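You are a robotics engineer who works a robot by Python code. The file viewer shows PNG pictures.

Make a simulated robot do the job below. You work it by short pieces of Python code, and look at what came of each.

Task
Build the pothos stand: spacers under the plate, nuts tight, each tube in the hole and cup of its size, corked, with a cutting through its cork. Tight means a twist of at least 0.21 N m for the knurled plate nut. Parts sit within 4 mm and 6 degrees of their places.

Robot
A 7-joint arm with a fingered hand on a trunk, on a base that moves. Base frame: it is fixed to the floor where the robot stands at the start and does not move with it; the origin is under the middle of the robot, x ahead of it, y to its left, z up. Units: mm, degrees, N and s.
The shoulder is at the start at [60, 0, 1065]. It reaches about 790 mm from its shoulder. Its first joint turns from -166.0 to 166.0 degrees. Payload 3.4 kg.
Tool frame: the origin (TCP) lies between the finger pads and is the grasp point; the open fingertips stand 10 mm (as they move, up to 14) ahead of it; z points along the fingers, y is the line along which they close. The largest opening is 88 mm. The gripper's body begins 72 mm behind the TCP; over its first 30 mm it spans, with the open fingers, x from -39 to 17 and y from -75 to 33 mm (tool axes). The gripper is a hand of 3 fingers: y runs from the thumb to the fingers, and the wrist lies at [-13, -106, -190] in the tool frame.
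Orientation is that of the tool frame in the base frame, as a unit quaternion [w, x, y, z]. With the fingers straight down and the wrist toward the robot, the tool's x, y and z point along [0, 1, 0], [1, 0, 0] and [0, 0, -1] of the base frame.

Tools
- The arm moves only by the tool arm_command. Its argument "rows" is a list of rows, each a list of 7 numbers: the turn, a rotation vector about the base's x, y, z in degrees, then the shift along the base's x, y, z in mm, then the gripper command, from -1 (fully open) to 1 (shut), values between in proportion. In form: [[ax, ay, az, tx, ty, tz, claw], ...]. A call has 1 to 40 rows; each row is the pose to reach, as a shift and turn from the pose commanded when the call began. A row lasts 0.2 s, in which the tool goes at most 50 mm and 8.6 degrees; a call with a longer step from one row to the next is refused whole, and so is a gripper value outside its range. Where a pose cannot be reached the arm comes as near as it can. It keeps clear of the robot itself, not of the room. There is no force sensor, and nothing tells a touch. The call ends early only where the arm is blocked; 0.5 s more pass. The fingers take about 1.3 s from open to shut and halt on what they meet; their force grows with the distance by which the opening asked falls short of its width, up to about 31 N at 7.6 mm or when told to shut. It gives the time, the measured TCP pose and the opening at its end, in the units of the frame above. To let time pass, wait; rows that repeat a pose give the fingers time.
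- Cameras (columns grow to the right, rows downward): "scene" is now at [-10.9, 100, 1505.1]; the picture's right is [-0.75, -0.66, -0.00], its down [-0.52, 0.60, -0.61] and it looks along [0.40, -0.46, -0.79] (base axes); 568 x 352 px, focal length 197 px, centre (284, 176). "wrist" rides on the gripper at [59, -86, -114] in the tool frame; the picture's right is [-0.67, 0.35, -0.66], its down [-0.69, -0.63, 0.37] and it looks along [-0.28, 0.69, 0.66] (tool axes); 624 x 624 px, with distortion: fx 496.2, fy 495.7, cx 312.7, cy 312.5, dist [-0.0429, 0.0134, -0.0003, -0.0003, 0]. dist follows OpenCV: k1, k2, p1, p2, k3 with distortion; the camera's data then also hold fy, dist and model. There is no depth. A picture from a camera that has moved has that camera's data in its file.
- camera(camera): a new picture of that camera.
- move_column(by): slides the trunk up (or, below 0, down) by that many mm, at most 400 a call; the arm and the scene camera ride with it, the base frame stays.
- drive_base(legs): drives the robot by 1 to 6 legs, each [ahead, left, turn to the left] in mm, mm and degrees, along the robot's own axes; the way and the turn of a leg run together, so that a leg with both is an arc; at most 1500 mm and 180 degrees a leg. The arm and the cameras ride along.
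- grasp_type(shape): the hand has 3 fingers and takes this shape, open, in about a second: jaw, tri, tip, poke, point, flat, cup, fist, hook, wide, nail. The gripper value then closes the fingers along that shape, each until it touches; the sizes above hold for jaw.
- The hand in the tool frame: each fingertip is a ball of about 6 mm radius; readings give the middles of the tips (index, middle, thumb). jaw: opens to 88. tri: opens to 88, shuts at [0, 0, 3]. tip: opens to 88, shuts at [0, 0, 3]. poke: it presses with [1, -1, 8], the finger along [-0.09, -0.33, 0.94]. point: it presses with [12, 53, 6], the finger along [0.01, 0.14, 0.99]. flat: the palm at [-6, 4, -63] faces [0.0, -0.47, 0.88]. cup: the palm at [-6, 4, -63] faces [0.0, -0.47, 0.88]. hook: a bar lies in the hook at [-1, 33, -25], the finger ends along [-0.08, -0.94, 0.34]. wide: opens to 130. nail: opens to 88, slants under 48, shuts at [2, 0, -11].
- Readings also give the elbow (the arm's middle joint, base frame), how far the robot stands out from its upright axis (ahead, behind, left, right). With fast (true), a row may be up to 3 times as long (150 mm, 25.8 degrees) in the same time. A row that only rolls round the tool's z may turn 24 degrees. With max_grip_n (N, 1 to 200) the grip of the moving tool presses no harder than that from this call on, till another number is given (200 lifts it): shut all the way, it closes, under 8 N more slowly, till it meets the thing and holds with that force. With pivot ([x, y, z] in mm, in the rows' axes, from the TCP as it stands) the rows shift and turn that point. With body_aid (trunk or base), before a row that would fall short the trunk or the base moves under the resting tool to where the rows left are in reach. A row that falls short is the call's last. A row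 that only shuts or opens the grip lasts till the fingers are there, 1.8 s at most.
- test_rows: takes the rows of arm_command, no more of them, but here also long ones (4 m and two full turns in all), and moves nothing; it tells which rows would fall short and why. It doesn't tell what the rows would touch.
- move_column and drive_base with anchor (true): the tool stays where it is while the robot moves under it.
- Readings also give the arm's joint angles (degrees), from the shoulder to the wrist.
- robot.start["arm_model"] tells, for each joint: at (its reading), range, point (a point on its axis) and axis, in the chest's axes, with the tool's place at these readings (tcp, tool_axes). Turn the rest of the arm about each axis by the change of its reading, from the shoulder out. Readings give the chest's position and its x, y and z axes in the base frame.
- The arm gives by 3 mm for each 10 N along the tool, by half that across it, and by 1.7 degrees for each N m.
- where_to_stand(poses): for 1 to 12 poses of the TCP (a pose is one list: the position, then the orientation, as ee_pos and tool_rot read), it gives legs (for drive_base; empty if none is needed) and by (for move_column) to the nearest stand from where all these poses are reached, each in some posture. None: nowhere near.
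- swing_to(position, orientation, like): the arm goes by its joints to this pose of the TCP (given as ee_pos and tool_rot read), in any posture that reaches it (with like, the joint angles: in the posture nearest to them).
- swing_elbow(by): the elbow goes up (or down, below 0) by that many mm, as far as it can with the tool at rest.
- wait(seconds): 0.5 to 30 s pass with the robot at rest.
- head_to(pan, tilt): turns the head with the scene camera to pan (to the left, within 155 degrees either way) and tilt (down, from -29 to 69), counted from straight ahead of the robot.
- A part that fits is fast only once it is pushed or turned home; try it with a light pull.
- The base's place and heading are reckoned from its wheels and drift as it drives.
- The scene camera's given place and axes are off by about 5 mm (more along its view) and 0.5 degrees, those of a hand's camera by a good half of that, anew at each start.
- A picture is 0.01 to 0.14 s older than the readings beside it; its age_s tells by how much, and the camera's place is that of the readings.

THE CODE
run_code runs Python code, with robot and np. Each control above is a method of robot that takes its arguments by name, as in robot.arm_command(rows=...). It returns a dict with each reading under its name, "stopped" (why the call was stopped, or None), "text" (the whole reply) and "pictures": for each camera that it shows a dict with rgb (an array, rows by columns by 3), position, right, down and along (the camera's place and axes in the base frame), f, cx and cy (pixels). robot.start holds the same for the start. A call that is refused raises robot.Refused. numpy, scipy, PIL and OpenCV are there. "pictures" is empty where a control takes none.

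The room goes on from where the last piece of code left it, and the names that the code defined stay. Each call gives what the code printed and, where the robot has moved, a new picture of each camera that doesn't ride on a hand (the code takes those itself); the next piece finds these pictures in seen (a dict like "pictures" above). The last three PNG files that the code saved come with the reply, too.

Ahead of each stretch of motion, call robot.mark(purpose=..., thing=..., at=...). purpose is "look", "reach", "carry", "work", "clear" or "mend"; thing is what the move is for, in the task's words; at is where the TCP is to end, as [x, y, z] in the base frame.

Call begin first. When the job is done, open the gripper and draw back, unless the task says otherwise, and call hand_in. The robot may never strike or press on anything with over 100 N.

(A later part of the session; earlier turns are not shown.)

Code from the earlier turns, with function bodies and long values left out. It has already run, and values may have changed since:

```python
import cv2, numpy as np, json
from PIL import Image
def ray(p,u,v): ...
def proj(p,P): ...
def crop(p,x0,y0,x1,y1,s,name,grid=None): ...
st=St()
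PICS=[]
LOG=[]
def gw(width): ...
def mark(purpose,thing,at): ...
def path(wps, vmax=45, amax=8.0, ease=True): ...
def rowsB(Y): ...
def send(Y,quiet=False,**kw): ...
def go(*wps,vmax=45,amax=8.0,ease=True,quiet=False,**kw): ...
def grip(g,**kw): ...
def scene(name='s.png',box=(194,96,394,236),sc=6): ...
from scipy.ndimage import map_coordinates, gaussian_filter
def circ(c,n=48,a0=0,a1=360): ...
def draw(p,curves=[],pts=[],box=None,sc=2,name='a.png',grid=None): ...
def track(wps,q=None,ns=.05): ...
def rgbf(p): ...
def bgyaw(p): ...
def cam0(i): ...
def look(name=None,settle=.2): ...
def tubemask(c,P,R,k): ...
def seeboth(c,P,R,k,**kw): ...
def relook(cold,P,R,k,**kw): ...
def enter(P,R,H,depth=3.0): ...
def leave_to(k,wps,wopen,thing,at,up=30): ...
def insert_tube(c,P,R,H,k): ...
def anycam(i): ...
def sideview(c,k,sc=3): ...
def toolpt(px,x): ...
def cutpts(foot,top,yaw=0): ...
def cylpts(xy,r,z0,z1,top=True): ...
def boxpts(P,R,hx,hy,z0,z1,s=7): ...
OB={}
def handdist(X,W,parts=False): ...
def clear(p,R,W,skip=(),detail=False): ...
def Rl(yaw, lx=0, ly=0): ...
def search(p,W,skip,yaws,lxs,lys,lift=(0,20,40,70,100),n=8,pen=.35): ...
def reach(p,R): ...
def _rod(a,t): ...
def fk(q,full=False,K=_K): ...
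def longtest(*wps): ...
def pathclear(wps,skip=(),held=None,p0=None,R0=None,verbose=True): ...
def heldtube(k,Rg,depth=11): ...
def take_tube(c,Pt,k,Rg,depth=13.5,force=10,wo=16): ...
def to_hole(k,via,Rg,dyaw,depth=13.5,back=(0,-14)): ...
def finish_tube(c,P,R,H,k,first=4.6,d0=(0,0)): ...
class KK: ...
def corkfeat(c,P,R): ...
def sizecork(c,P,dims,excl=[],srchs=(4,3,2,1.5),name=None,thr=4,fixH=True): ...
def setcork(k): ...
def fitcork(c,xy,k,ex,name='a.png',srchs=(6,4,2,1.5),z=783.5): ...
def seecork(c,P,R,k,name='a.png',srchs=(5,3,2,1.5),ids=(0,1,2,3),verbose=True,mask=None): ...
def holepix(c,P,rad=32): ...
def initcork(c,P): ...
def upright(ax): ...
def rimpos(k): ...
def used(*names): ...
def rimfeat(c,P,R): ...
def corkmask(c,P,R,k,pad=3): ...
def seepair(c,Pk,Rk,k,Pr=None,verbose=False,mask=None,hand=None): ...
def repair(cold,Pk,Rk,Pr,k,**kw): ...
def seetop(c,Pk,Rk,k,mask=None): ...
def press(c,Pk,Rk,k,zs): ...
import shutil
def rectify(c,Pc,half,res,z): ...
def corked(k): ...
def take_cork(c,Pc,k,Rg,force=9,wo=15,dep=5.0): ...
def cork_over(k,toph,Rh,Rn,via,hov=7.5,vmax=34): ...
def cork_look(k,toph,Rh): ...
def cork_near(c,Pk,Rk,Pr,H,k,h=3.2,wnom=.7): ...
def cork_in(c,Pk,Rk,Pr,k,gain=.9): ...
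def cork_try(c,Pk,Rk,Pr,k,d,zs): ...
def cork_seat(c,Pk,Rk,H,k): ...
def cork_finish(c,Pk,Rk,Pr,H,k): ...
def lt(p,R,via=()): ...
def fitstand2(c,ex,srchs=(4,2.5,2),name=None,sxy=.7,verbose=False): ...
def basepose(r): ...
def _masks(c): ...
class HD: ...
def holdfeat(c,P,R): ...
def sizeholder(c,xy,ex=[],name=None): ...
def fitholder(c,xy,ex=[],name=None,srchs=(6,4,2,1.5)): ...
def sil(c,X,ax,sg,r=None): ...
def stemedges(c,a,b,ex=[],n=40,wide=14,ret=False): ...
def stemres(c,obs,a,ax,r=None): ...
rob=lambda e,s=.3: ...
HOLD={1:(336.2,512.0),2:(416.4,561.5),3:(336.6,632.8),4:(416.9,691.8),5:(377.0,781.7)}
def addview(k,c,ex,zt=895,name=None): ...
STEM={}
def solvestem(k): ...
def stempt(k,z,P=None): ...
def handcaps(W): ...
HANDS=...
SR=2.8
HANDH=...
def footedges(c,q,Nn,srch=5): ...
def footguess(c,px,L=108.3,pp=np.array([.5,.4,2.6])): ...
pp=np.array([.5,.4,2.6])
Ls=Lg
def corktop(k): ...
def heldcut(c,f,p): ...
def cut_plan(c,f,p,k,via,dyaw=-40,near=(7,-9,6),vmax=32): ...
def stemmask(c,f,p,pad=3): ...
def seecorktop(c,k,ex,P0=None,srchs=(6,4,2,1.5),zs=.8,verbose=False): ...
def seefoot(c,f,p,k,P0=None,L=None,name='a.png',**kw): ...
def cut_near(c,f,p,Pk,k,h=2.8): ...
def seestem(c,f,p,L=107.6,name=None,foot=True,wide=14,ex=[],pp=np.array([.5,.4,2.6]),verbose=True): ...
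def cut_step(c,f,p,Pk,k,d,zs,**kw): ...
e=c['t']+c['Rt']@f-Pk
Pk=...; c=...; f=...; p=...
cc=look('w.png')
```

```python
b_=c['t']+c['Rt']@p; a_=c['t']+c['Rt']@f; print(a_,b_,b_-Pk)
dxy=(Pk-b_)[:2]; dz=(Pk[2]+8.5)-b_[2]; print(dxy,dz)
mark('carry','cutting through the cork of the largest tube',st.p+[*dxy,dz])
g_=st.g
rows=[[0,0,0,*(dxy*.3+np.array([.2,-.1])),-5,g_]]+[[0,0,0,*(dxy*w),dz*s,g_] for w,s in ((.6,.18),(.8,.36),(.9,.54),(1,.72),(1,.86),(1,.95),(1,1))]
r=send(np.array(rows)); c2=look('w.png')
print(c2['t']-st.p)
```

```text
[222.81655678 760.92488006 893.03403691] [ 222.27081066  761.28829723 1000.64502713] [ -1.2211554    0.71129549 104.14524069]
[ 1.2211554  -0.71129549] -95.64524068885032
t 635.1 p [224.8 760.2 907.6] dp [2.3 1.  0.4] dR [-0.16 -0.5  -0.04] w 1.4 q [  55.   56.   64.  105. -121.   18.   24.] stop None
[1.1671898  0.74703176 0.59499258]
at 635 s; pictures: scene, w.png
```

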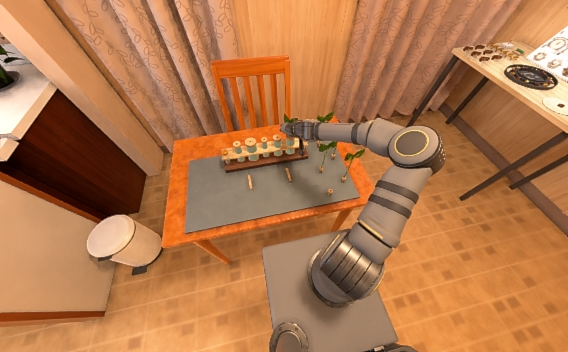

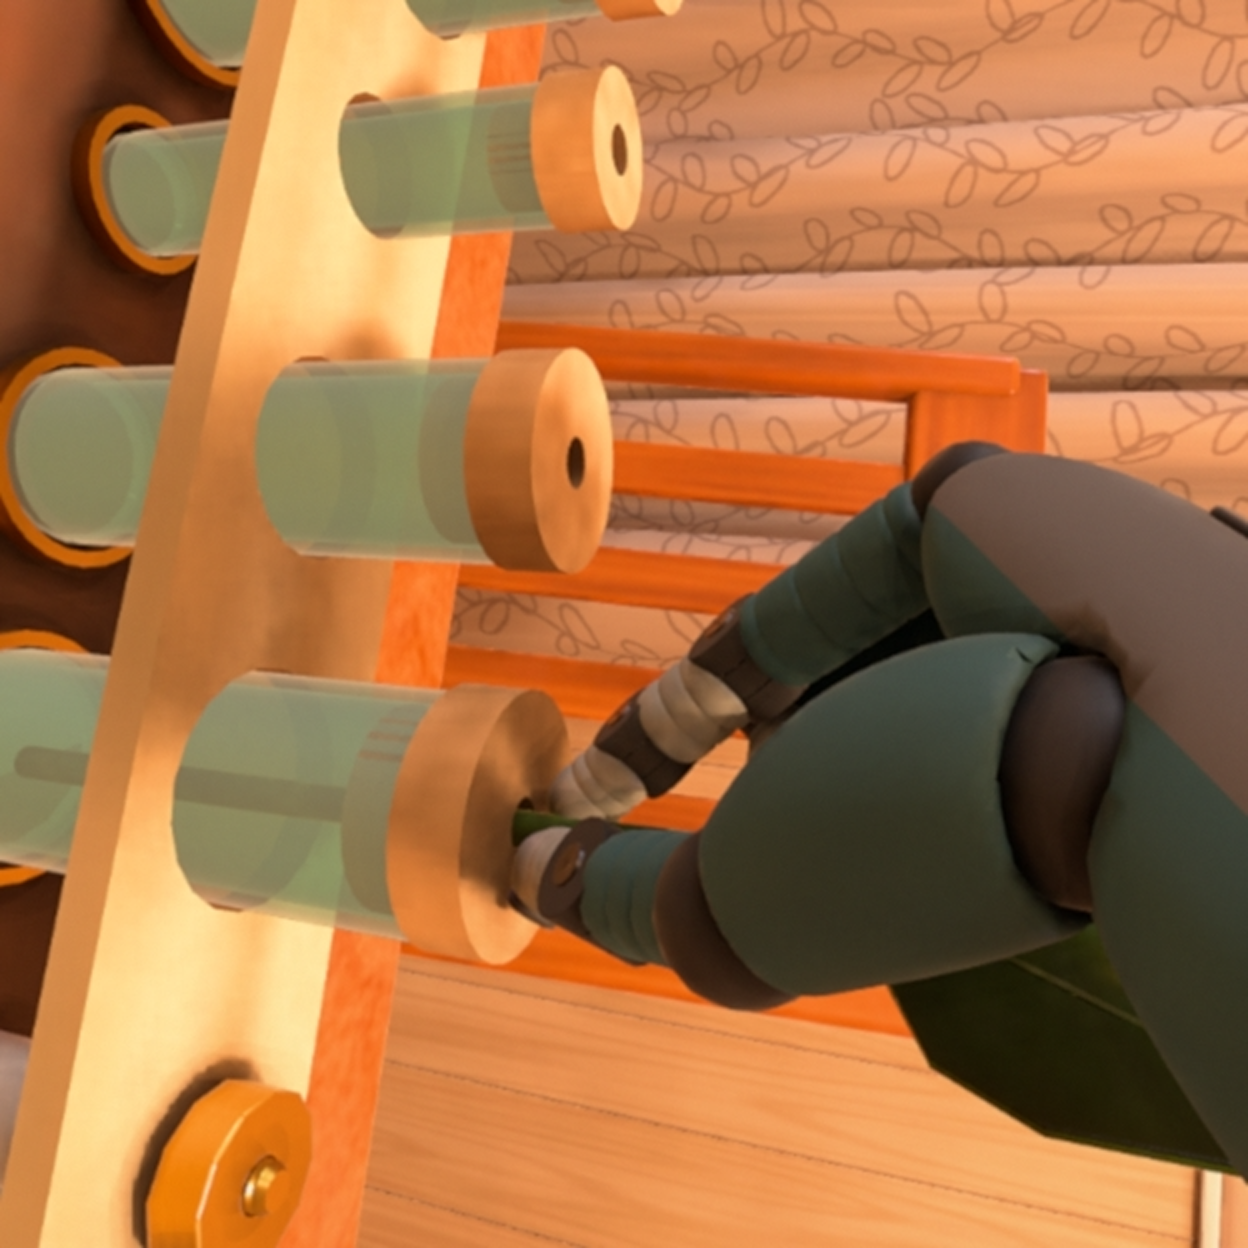

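```python
h4=corktop(4); OB['pl4']=cutpts([h4[0],h4[1],793.7],[h4[0],h4[1],941.7],yaw=-40)
print([n for n in OB])
Rg=Rl(90,0,-36); offs_=np.array([-.3,-.3,2.6])
def hoverp(k,z=871.3): return stempt(k,z)-Rg@offs_+[0,-32,4]
print({k:STEM[k].round(3) for k in STEM})
hv=hoverp(2); print(hv)
back=-st.R[:,2].copy(); back[2]=0; back/=np.linalg.norm(back); print(back)
def tryp(wps,skip=(),vmax=42,held=None):
    d=pathclear(wps,skip=skip,held=held); Y=path(wps,vmax=vmax); tx=robot.test_rows(rows=rowsB(Y))['text']; T_=track(wps); print(len(Y),tx[:160].replace('\n',' ')); print(' q',T_[-1].round(0),'elbow max',T_[:,3].max().round(0)); return Y
sv=st.g; st.g=gw(22)
p0=st.p.copy()
for wps in ([(p0+back*14+[0,0,2],st.R,gw(22)),(p0+back*45+[0,0,10],st.R,gw(24)),((225,640,925),Rl(68,0,-36),gw(26)),((275,555,915),Rl(85,0,-36),gw(26)),((360,515,888),Rg,gw(26)),(hv,Rg,gw(26))],
            [(p0+back*14+[0,0,2],st.R,gw(22)),(p0+back*45+[0,0,10],st.R,gw(24)),((240,640,900),Rl(75,0,-36),gw(26)),((295,565,885),Rl(90,0,-36),gw(26)),((365,525,878),Rg,gw(26)),(hv,Rg,gw(26))]):
    tryp(wps,skip=('k4','t4','pl4')); tryp(wps[:3],skip=('k4','t4'))
st.g=sv
```

```text
['hold1', 'cut2', 'hold2', 'cut3', 'hold3', 'cut4', 'hold4', 'cut5', 'hold5', 't1', 't5', 't3', 't4', 'plate', 'base', 'nut-1', 'nut1', 'stickL', 'stickR', 't2', 'k2', 'k1', 'k4', 'k5', 'k3', 'pl4']
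{1: array([-0.439, -0.344, -0.01 , -0.017,  2.793]), 2: array([0.31 , 0.504, 0.013, 0.012, 2.857]), 3: array([ 0.311, -0.407,  0.022, -0.016,  2.876]), 4: array([-0.153, -0.048, -0.015, -0.005,  2.976]), 5: array([-0.061,  0.251, -0.008,  0.004,  2.8  ])}
[417.43650272 529.19170096 877.22710861]
[-0.55443895 -0.8322244   0.        ]
hand (13.1, 'k3', 'itip', [207.0, 738.0, 912.0]) | held None
12 every row is in reach fingertips at the last pose, as now bent (base frame): [[332.0, -584.0, 873.0], [306.0, -582.0, 919.0], [327.0, -597.0, 874.0]]
 q [  80.   37.   30.  109. -145.  -59.   -1.    0.] elbow max 134.0
hand (7.1, 'pl4', 'mprox', [218.0, 752.0, 908.0]) | held None
5 every row is in reach fingertips at the last pose, as now bent (base frame): [[510.0, -450.0, 920.0], [487.0, -440.0, 967.0], [501.0, -461.0, 922.0]]
 q [  77.   31.   68.  129. -114.   -9.   15.    0.] elbow max 129.0
hand (13.4, 'k3', 'itip', [207.0, 738.0, 912.0]) | held None
12 every row is in reach fingertips at the last pose, as now bent (base frame): [[332.0, -584.0, 873.0], [306.0, -582.0, 919.0], [327.0, -597.0, 874.0]]
 q [  76.   36.   26.  109. -142.  -60.   -3.    0.] elbow max 126.0
hand (7.1, 'pl4', 'mprox', [218.0, 752.0, 908.0]) | held None
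6 every row is in reach fingertips at the last pose, as now bent (base frame): [[504.0, -464.0, 895.0], [479.0, -456.0, 942.0], [496.0, -475.0, 897.0]]
 q [  71.   35.   57.  125. -121.  -17.   12.    0.] elbow max 128.0
at 635 s; pictures: scene
```

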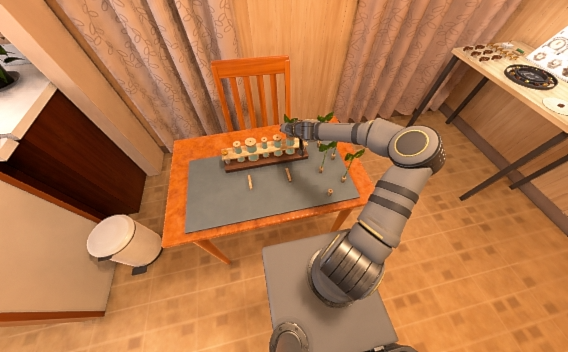

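```python
mark('clear','cutting in the largest tube',p0+back*45+[0,0,10])
grip(gw(20))
wps=[(p0+back*14+[0,0,2],st.R,gw(22)),(p0+back*45+[0,0,10],st.R,gw(24)),((240,640,900),Rl(75,0,-36),gw(26)),((295,565,885),Rl(90,0,-36),gw(26)),((365,525,878),Rg,gw(26)),(hv,Rg,gw(26))]
Y=path(wps,vmax=38); 
cR=look('a.png')
print(Y.round(1))
```

```text
t 637.0 p [224.5 760.1 907.3] dp [1.9 0.9 0.1] dR [-0.38 -0.28  0.15] w 20.0 q [  55.   56.   64.  105. -120.   18.   24.] stop None
[[ 0.000e+00  0.000e+00  0.000e+00 -1.050e+01 -1.530e+01  3.000e+00
   5.000e-01]
 [-1.000e-01 -1.000e-01  6.000e-01 -2.410e+01 -4.710e+01  9.600e+00
   4.000e-01]
 [-9.000e-01 -1.600e+00  8.000e+00 -1.320e+01 -7.410e+01  4.900e+00
   4.000e-01]
 [-1.600e+00 -3.000e+00  1.580e+01 -7.000e-01 -9.270e+01 -3.000e-01
   4.000e-01]
 [-2.100e+00 -4.000e+00  2.360e+01  1.420e+01 -1.140e+02 -6.000e+00
   4.000e-01]
 [-2.000e+00 -4.300e+00  3.150e+01  3.320e+01 -1.451e+02 -1.250e+01
   4.000e-01]
 [-1.700e+00 -4.400e+00  3.800e+01  5.460e+01 -1.753e+02 -1.860e+01
   4.000e-01]
 [-1.600e+00 -4.400e+00  4.000e+01  8.090e+01 -2.016e+02 -2.350e+01
   4.000e-01]
 [-1.600e+00 -4.400e+00  4.000e+01  1.108e+02 -2.239e+02 -2.710e+01
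   4.000e-01]
 [-1.600e+00 -4.400e+00  4.000e+01  1.463e+02 -2.342e+02 -2.930e+01
   4.000e-01]
 [-1.600e+00 -4.400e+00  4.000e+01  1.838e+02 -2.321e+02 -2.990e+01
   4.000e-01]
 [-1.600e+00 -4.400e+00  4.000e+01  1.949e+02 -2.300e+02 -2.990e+01
   4.000e-01]]
at 637 s; pictures: scene, a.png
```

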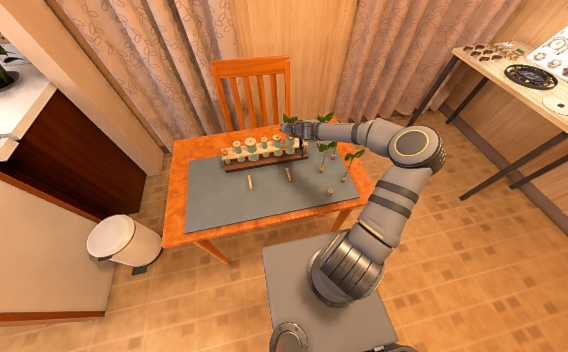

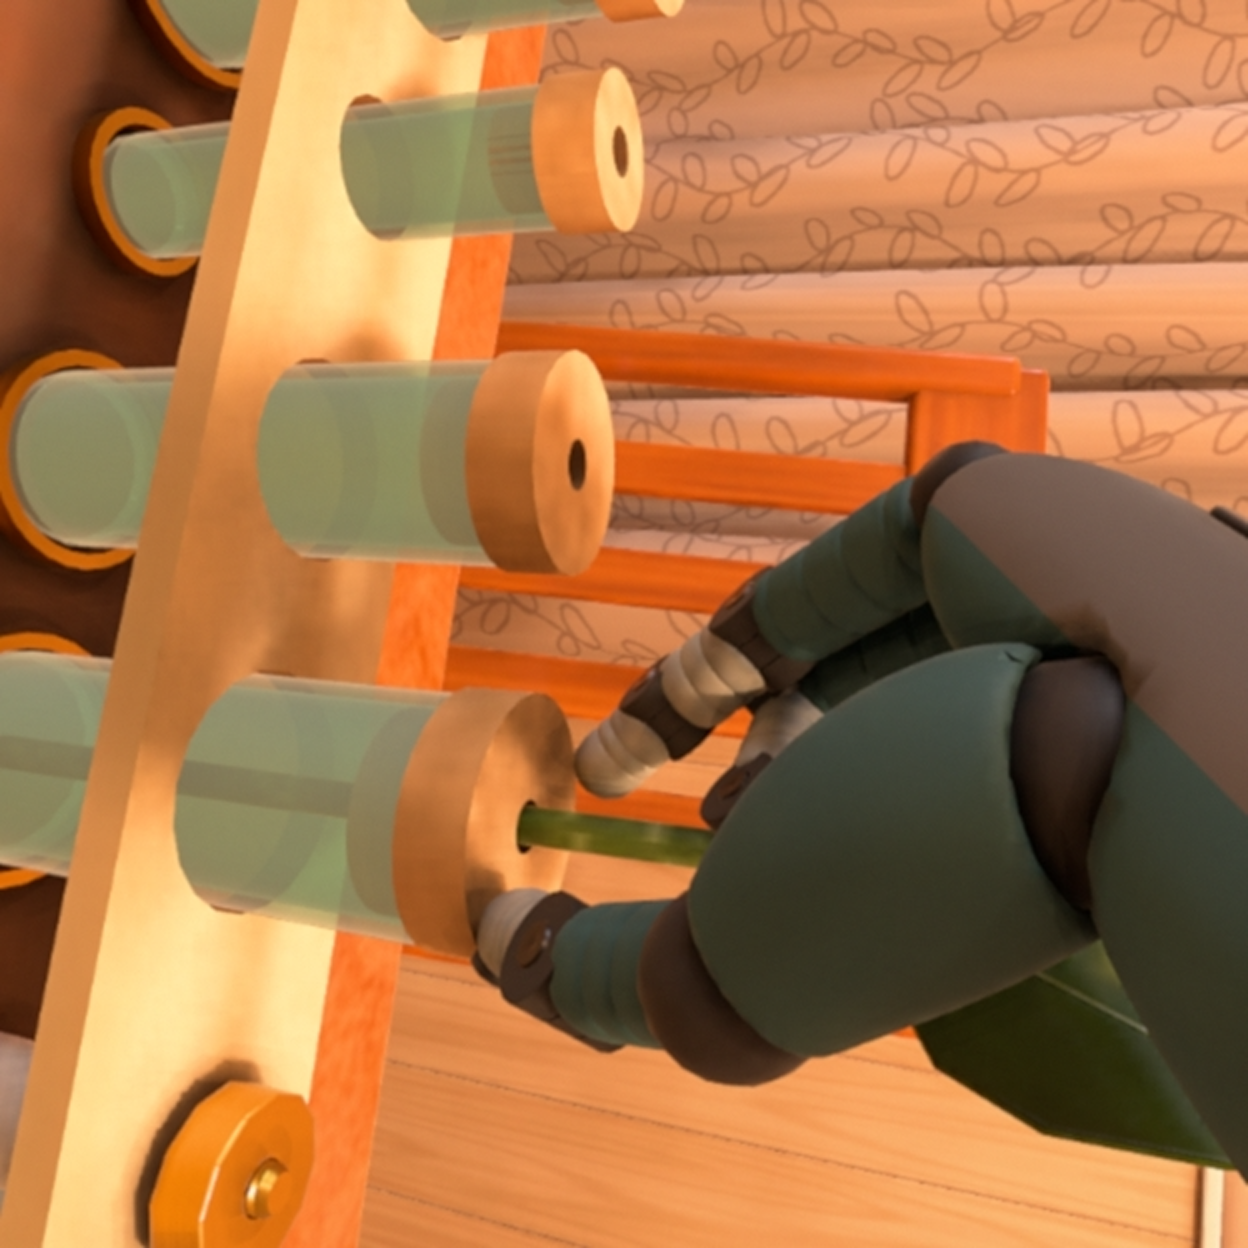

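```python
mark('reach','second cutting',hv)
r=send(Y); c=look('w.png'); cur=2
P=addview(2,c,[HANDS],name='a.png'); print(P); solvestem(2)
crop(scene() if callable(scene) else scene,200,100,380,210,6,'s.png') if False else None
```

```text
t 640.4 p [418.9 527.9 877.3] dp [ 1.5 -1.3  0.1] dR [ 0.18 -0.25 -0.07] w 24.1 q [  84.   38.   35.  111. -148.  -57.    1.] stop None
[416.18337758 561.01699508 792.93262859]
2 off [0.56 0.47] lean deg [0.67 0.71] sd [0.22 0.08] r 2.84 [(207, 77, np.float64(0.17)), (216, 79, np.float64(0.12)), (235, 40, np.float64(0.17))]
at 640 s; pictures: scene, w.png, a.png
```

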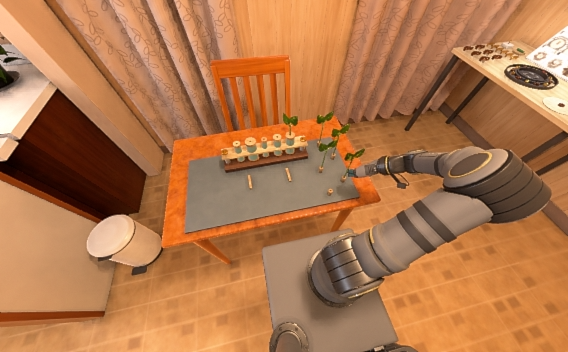

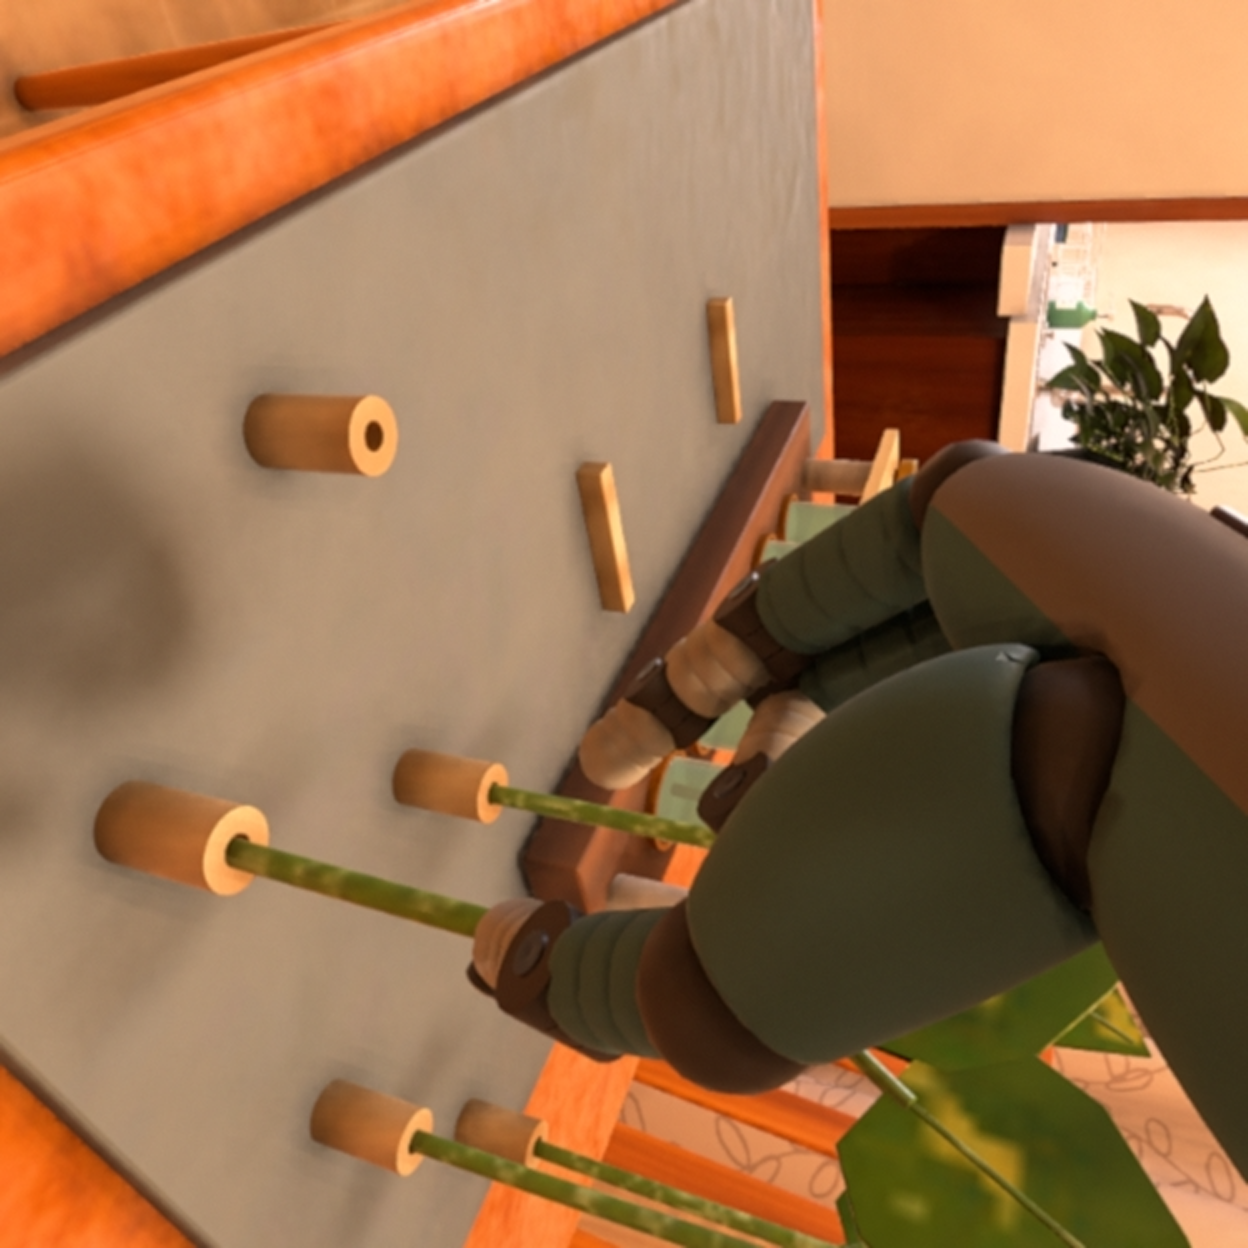

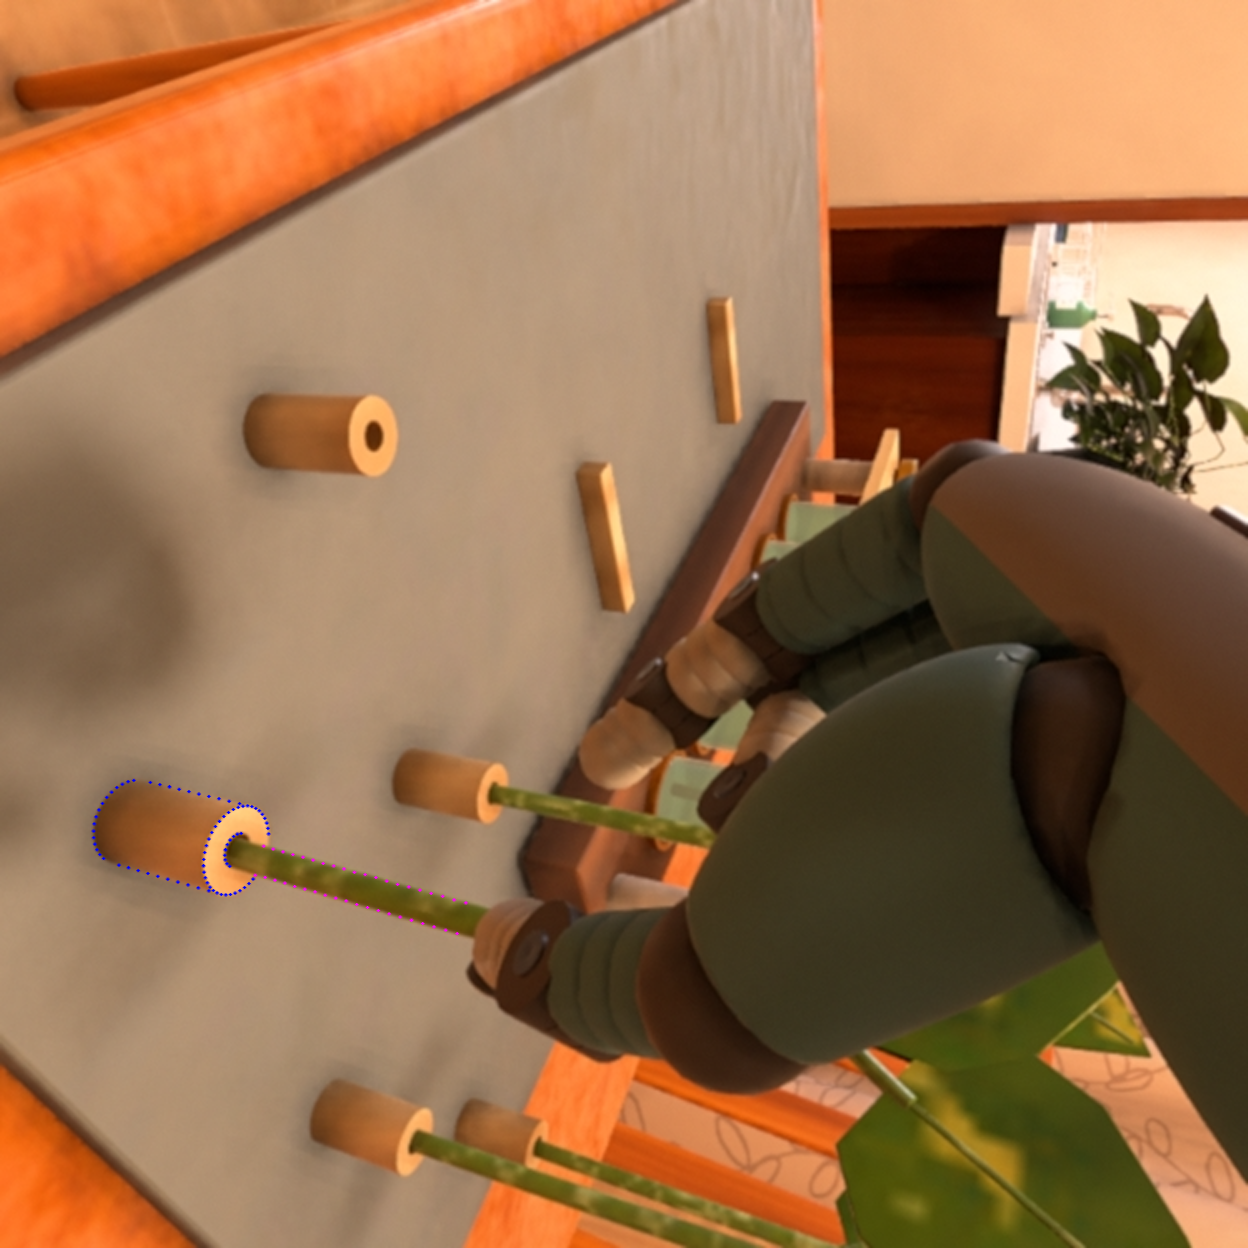

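```python
for k in (3,4,5):
    try: addview(k,c,[HANDS]); solvestem(k)
    except Exception as ex: print(k,ex)
def cut_in(k,c,P,z=871.3,ang=34.8):
    lv=np.degrees(STEM[k][3]); Rk_=Rl(90,0,-(ang-lv)); tg=stempt(k,z,P)-Rk_@offs_-.5*(c['t']-st.p)
    wps=[(tg+[0,-14,1.5],Rk_,gw(20)),(tg,Rk_,gw(18))]; print(tg.round(1),clear(tg,Rk_,18,(),True)); mark('reach','cutting %d'%k,tg)
    go(*wps,vmax=14); cn=look('w.png'); Pn=addview(k,cn,[HANDS]); solvestem(k)
    s=stempt(k,z,Pn); ax=np.r_[STEM[k][2:4],1]; ax/=np.linalg.norm(ax); pw=cn['t']+cn['Rt']@offs_; d=s-pw; d=d-ax*(d@ax)
    print('stem-pinch world',d.round(2),'in hand',(cn['Rt'].T@d).round(2),'L',round(pw[2]-(Pn[2]-29.7),1)); return cn,Pn,d
c,P,d=cut_in(2,c,P)
```

```text
3 off [ 0.36 -0.41] lean deg [ 1.17 -0.88] sd [0.34 0.09] r 2.87 [(207, 75, np.float64(0.11)), (151, 24, np.float64(0.25)), (235, 46, np.float64(0.48))]
4 off [-0.28 -0.09] lean deg [-0.33 -0.23] sd [0.52 1.63] r 2.83 [(168, 28, np.float64(0.24)), (235, 61, np.float64(0.12))]
5 off [0.36 0.39] lean deg [0.78 0.79] sd [0.19 0.12] r 2.82 [(151, 80, np.float64(0.2)), (203, 80, np.float64(0.14)), (235, 72, np.float64(0.18))]
[416.9 561.1 873.1] (1.0, 'cut2', 'mmid')
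t 641.7 p [416.9 560.7 873.3] dp [-0.  -0.5  0.2] dR [-0.01 -0.3  -0.06] w 17.6 q [  75.   40.   31.  104. -146.  -57.    6.] stop None
2 off [0.55 0.47] lean deg [0.75 0.68] sd [0.13 0.07] r 2.83 [(207, 77, np.float64(0.19)), (216, 79, np.float64(0.1)), (235, 40, np.float64(0.12)), (236, 74, np.float64(0.15))]
stem-pinch world [ 0.76 -0.78 -0.  ] in hand [ 0.64 -0.76 -0.43] L 107.9
at 642 s; pictures: scene, w.png
```

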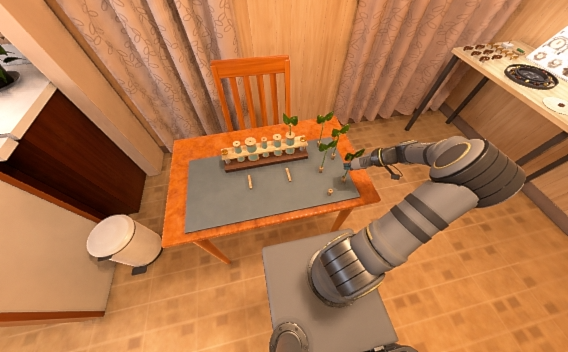

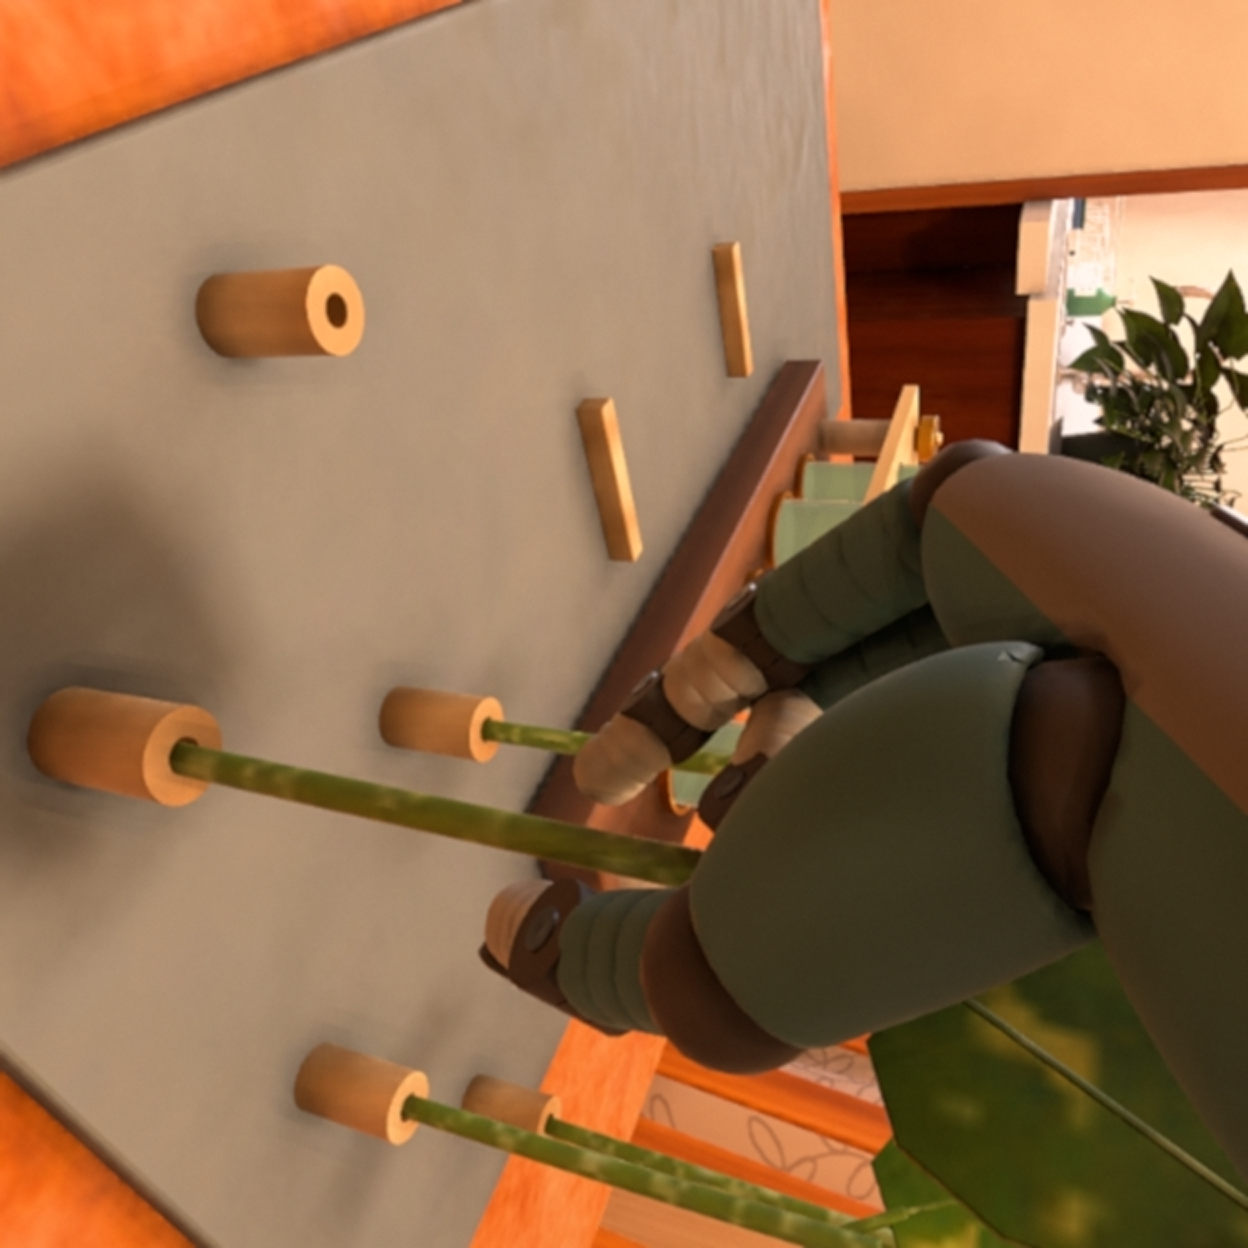

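```python
def cut_grip(k,d):
    send(np.array([[0,0,0,*(d*.7),gw(12)],[0,0,0,*(d*.7),gw(1.5)]]),max_grip_n=5)
    cn=look('w.png'); return cn
mark('reach','cutting 2',st.p+d*.7)
if np.linalg.norm(d)>.6: send(np.array([[0,0,0,*(d*.7),gw(1.5)]]),max_grip_n=5)
else: grip(gw(1.5),max_grip_n=5)
c=look('w.png'); print(st.r['text'][:400])
```

```text
t 643.3 p [417.6 561.7 872.2] dp [ 0.2  1.1 -0.9] dR [ 0.05 -0.4  -0.11] w 0.0 q [  75.   40.   31.  104. -146.  -57.    6.] stop None
clock: 643.3
ee_pos: [358.3, -601.3, 872.2]
tool_rot: [0.287, 0.187, 0.937, -0.061]
grip_width: 0.0
shape: tip
fingertips: [[2.0, 7.5, 3.7], [-7.4, -2.8, -44.8], [0.2, -5.4, 3.3]]
joint angles: [75.0, 40.5, 30.7, 104.4, -146.5, -56.7, 5.6]
elbow: [98.6, -465.0, 1243.8]
joints allow a turn about the tool's z of: [360.0, -190.0]
trunk travel left (down, up): [-538.0, 52.0]
robot x, y, heading: [55.5
at 643 s; pictures: scene, w.png
```

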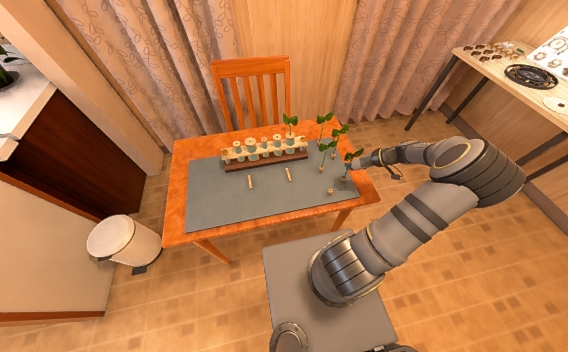

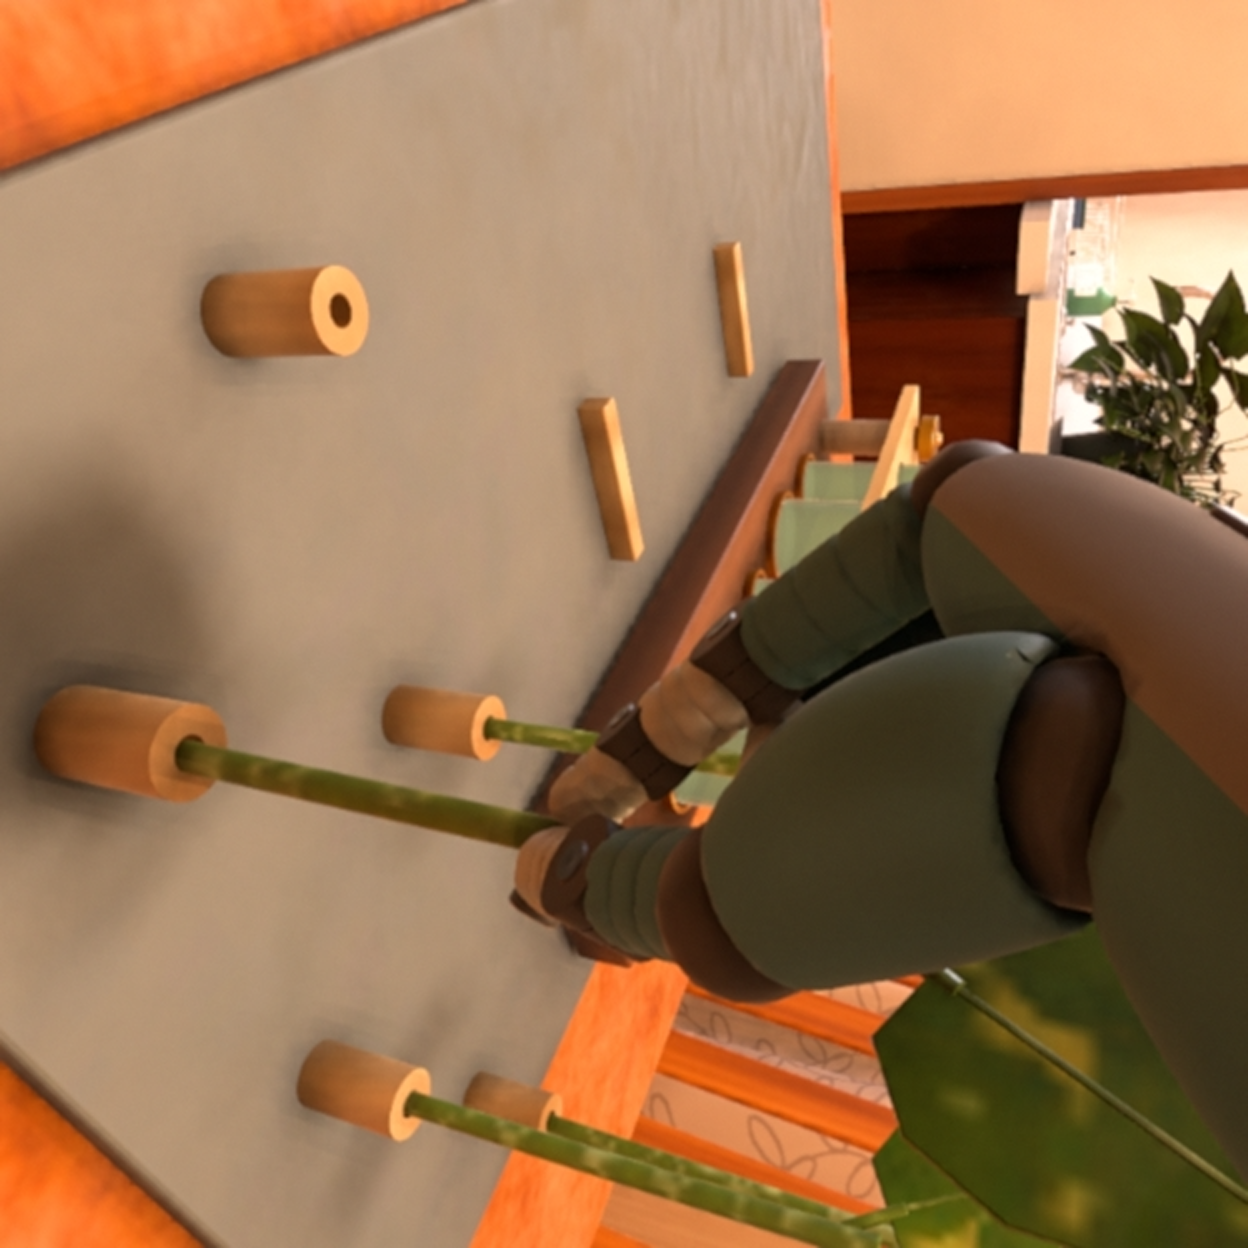

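```python
def cut_lift(k,c,h=39):
    Pn=fitholder(c,HOLD[k],[HANDH]); foot=Pn-[0,0,29.7]; pw=c['t']+c['Rt']@pp; L=np.linalg.norm(pw-foot); ax=(pw-foot)/L
    print('holder',Pn.round(2),'L',L.round(2),'tilt',np.degrees(ax[:2]).round(2),'foot in hand',(c['Rt'].T@(foot-c['t'])).round(1))
    mark('carry','cutting %d'%k,st.p+ax*h); g=st.g
    send(np.array([[0,0,0,*(ax*s*h),g] for s in (.12,.4,.72,1)])); return look('w.png'),L
print(pp)
c,Ls=cut_lift(2,c); print(st.r['text'][:260])
```

```text
[0.5 0.4 2.6]
holder [416.17 560.91 793.08] L 107.33 tilt [0.63 0.63] foot in hand [61.5  1.8 90.9]
t 644.6 p [417.2 562.6 909.7] dp [-0.6  1.6 -2.4] dR [ 0.15 -0.35 -0.22] w 0.0 q [  75.   35.   31.  104. -145.  -61.    9.] stop None
clock: 644.6
ee_pos: [359.3, -601.3, 909.7]
tool_rot: [0.288, 0.188, 0.937, -0.061]
grip_width: 0.0
shape: tip
fingertips: [[2.0, 7.5, 3.7], [-7.6, -2.5, -47.5], [0.2, -5.4, 3.3]]
joint angles: [75.1, 34.7, 31.1, 104.2, -145.1, -61.2, 8.6]
elbow: [100.2, -446.
at 645 s; pictures: scene, w.png
```

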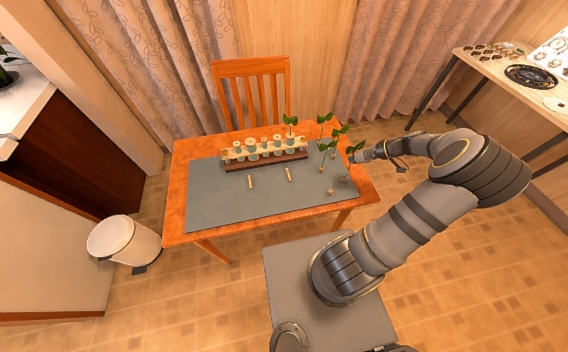

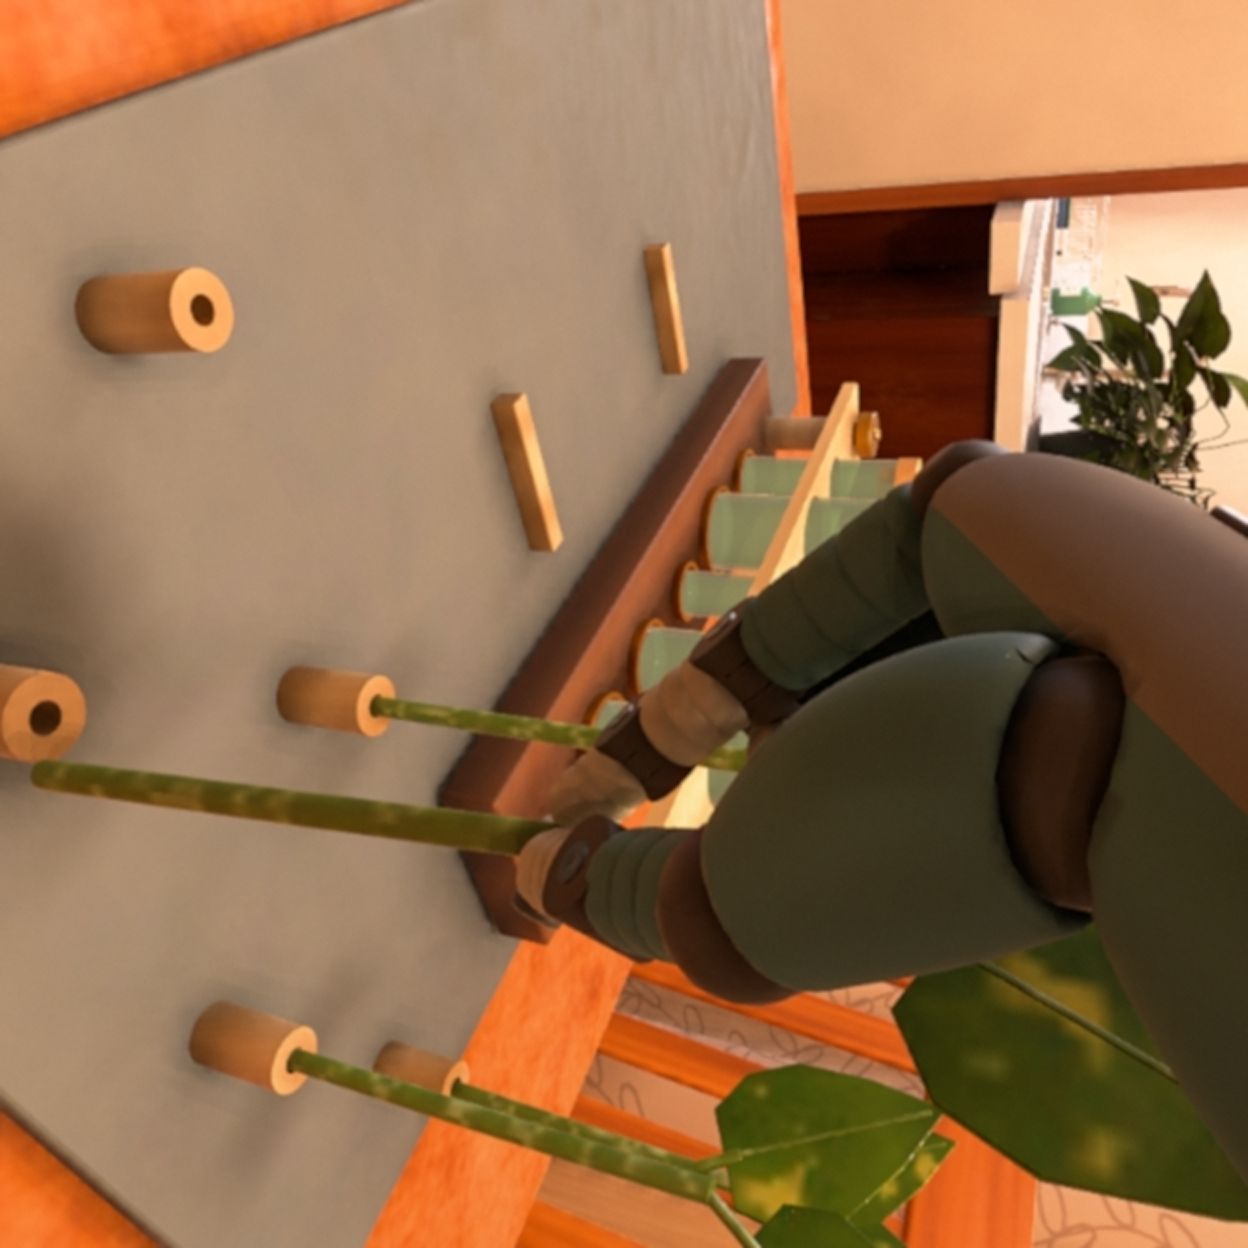

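```python
f,p=seestem(c,footguess(c,(19,387),Ls),pp,L=Ls,name='a.png')
if 'cut2' in OB: del OB['cut2']
cur=2
for via in ([((385,540,955),0),((290,570,1008),.3),((200,680,1026),.85)],
            [((380,545,950),0),((275,560,1000),.3),((195,680,1024),.85)],):
    Y,t,ok,hc=cut_plan(c,f,p,3,via=via,dyaw=-40); print(t.round(1),ok)
```

```text
pic 238 foot in hand [59.98 -8.01 91.44] pinch [-0.54  0.    3.17] px [ 21.6 386.6] tilt [-4.42  0.37] tip seen True n [68, 66]
hand (35.8, 'pl4', 'ttip', [171.0, 752.0, 1011.0]) | held (28.7, 'k4', [171.0, 752.0, 1011.0])
down hand (22.5, 'k1', 'iprox', [164.0, 761.0, 904.0]) | held (33.2, 'pl4', [164.0, 761.0, 997.0])
14 every row is in reach
fingertips at the last pose, as now bent (base frame): [[635.0, -446.0, 1007.0 every row is in reach
[  16.   19.   21.  104. -143.   -9.   85.    0.]
[ 164.4  760.8 1005.3] True
hand (35.8, 'pl4', 'ttip', [171.0, 752.0, 1011.0]) | held (28.7, 'k4', [171.0, 752.0, 1011.0])
down hand (22.5, 'k1', 'iprox', [164.0, 761.0, 904.0]) | held (33.2, 'pl4', [164.0, 761.0, 997.0])
14 every row is in reach
fingertips at the last pose, as now bent (base frame): [[635.0, -446.0, 1007.0 every row is in reach
[  16.   19.   21.  104. -142.   -9.   84.    0.]
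[ 164.4  760.8 1005.3] True
at 645 s; pictures: scene, a.png
```

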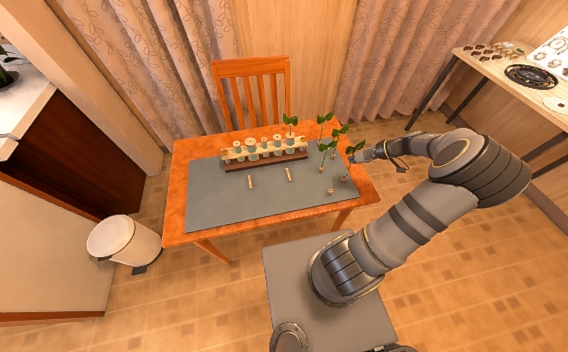

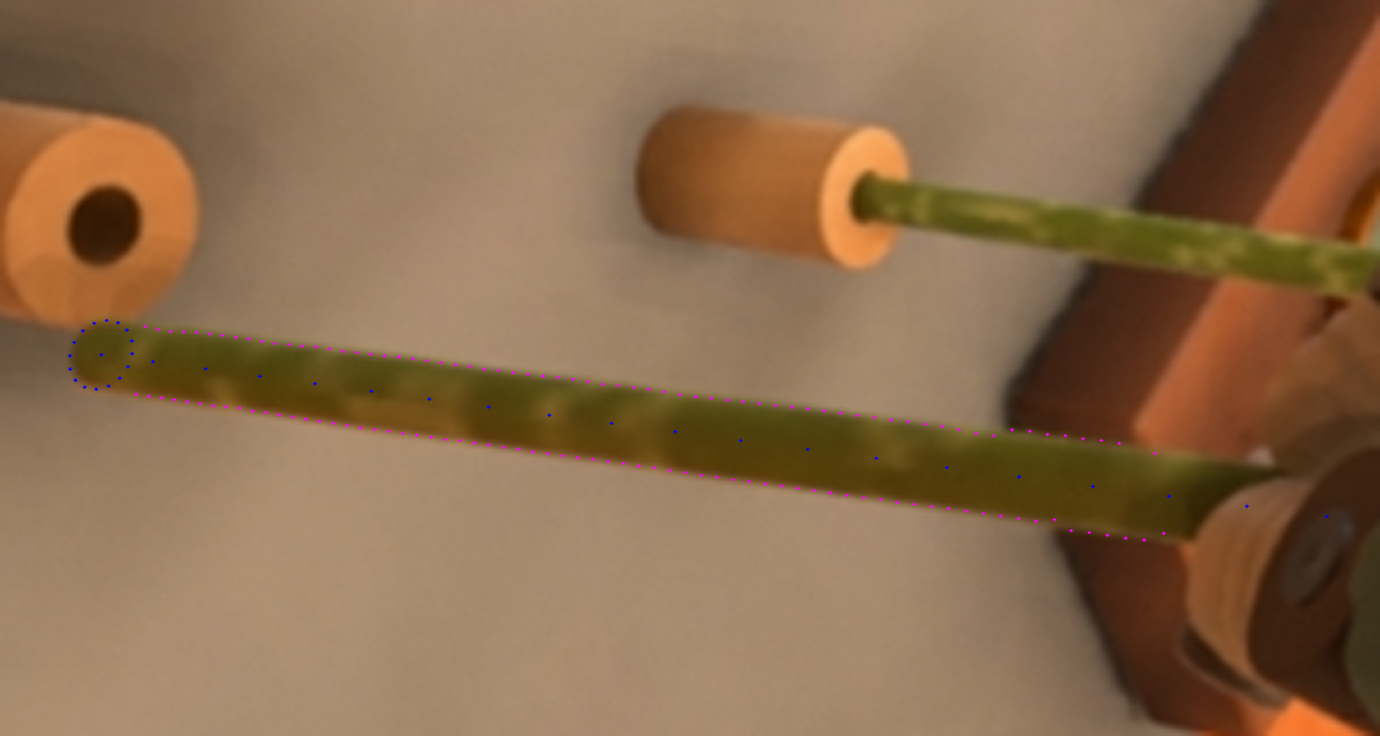

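```python
import re
for L_ in LOG[-16:]:
    tx=L_[2]; print(re.search(r'clock: .*',tx).group(0),re.search(r'grip_width: .*',tx).group(0),re.search(r'fingertips: .*',tx).group(0))
c2=look(); seestem(c2,f,p,L=Ls)
a=cv2.resize(PICS[231]['rgb'][350:480,220:360],None,fx=5,fy=5,interpolation=cv2.INTER_CUBIC); b=cv2.resize(PICS[c2['i']]['rgb'][350:480,220:360],None,fx=5,fy=5,interpolation=cv2.INTER_CUBIC)
im=np.hstack([a,b]).astype(float); Image.fromarray((255*(im/255)**.6).astype(np.uint8)).save('a.png')
```

```text
clock: 611.6 grip_width: 46.5 fingertips: [[4.8, 28.7, 4.1], [-9.2, 29.5, 2.6], [0.2, -30.9, 3.2]]
clock: 621.0 grip_width: 26.7 fingertips: [[-0.3, 18.5, 3.2], [-7.0, -3.2, -40.2], [-0.8, -20.1, 1.8]]
clock: 622.3 grip_width: 15.8 fingertips: [[0.5, 15.0, 4.1], [-7.0, -3.2, -40.2], [-0.2, -16.1, 3.3]]
clock: 623.5 grip_width: 16.7 fingertips: [[0.1, 15.7, 3.1], [-7.0, -3.2, -40.2], [-0.2, -16.1, 3.3]]
clock: 624.8 grip_width: 4.7 fingertips: [[1.5, 8.0, 3.0], [-7.6, -3.0, -43.1], [0.2, -7.2, 1.6]]
clock: 626.6 grip_width: 3.4 fingertips: [[0.8, 8.2, 4.5], [-6.4, -2.9, -46.2], [0.2, -7.2, 1.6]]
clock: 630.3 grip_width: 1.4 fingertips: [[0.6, 6.7, 3.7], [-7.0, -1.9, -47.9], [-0.5, -7.3, 3.2]]
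clock: 631.1 grip_width: 1.4 fingertips: [[0.6, 6.7, 3.7], [-7.0, -1.9, -47.9], [-0.5, -7.3, 3.2]]
clock: 631.8 grip_width: 1.4 fingertips: [[0.6, 6.7, 3.7], [-7.0, -1.9, -47.9], [-0.5, -7.3, 3.2]]
clock: 632.9 grip_width: 1.4 fingertips: [[0.6, 6.7, 3.7], [-7.0, -1.9, -47.9], [-0.5, -7.3, 3.2]]
clock: 635.1 grip_width: 1.4 fingertips: [[0.6, 6.7, 3.7], [-7.0, -1.9, -47.9], [-0.5, -7.3, 3.2]]
clock: 637.0 grip_width: 20.0 fingertips: [[-0.3, 16.1, 4.0], [-6.7, -2.4, -41.1], [0.3, -16.7, 1.9]]
clock: 640.4 grip_width: 24.1 fingertips: [[-0.3, 18.1, 3.9], [-7.5, -2.9, -39.5], [-0.3, -18.9, 2.1]]
clock: 641.7 grip_width: 17.6 fingertips: [[0.3, 14.4, 3.1], [-8.0, -3.0, -39.5], [-0.4, -16.4, 2.9]]
clock: 643.3 grip_width: 0.0 fingertips: [[2.0, 7.5, 3.7], [-7.4, -2.8, -44.8], [0.2, -5.4, 3.3]]
clock: 644.6 grip_width: 0.0 fingertips: [[2.0, 7.5, 3.7], [-7.6, -2.5, -47.5], [0.2, -5.4, 3.3]]
pic 239 foot in hand [59.98 -8.01 91.44] pinch [-0.54  0.    3.17] px [ 21.6 386.6] tilt [-4.42  0.37] tip seen True n [68, 66]
at 645 s; pictures: a.png
```

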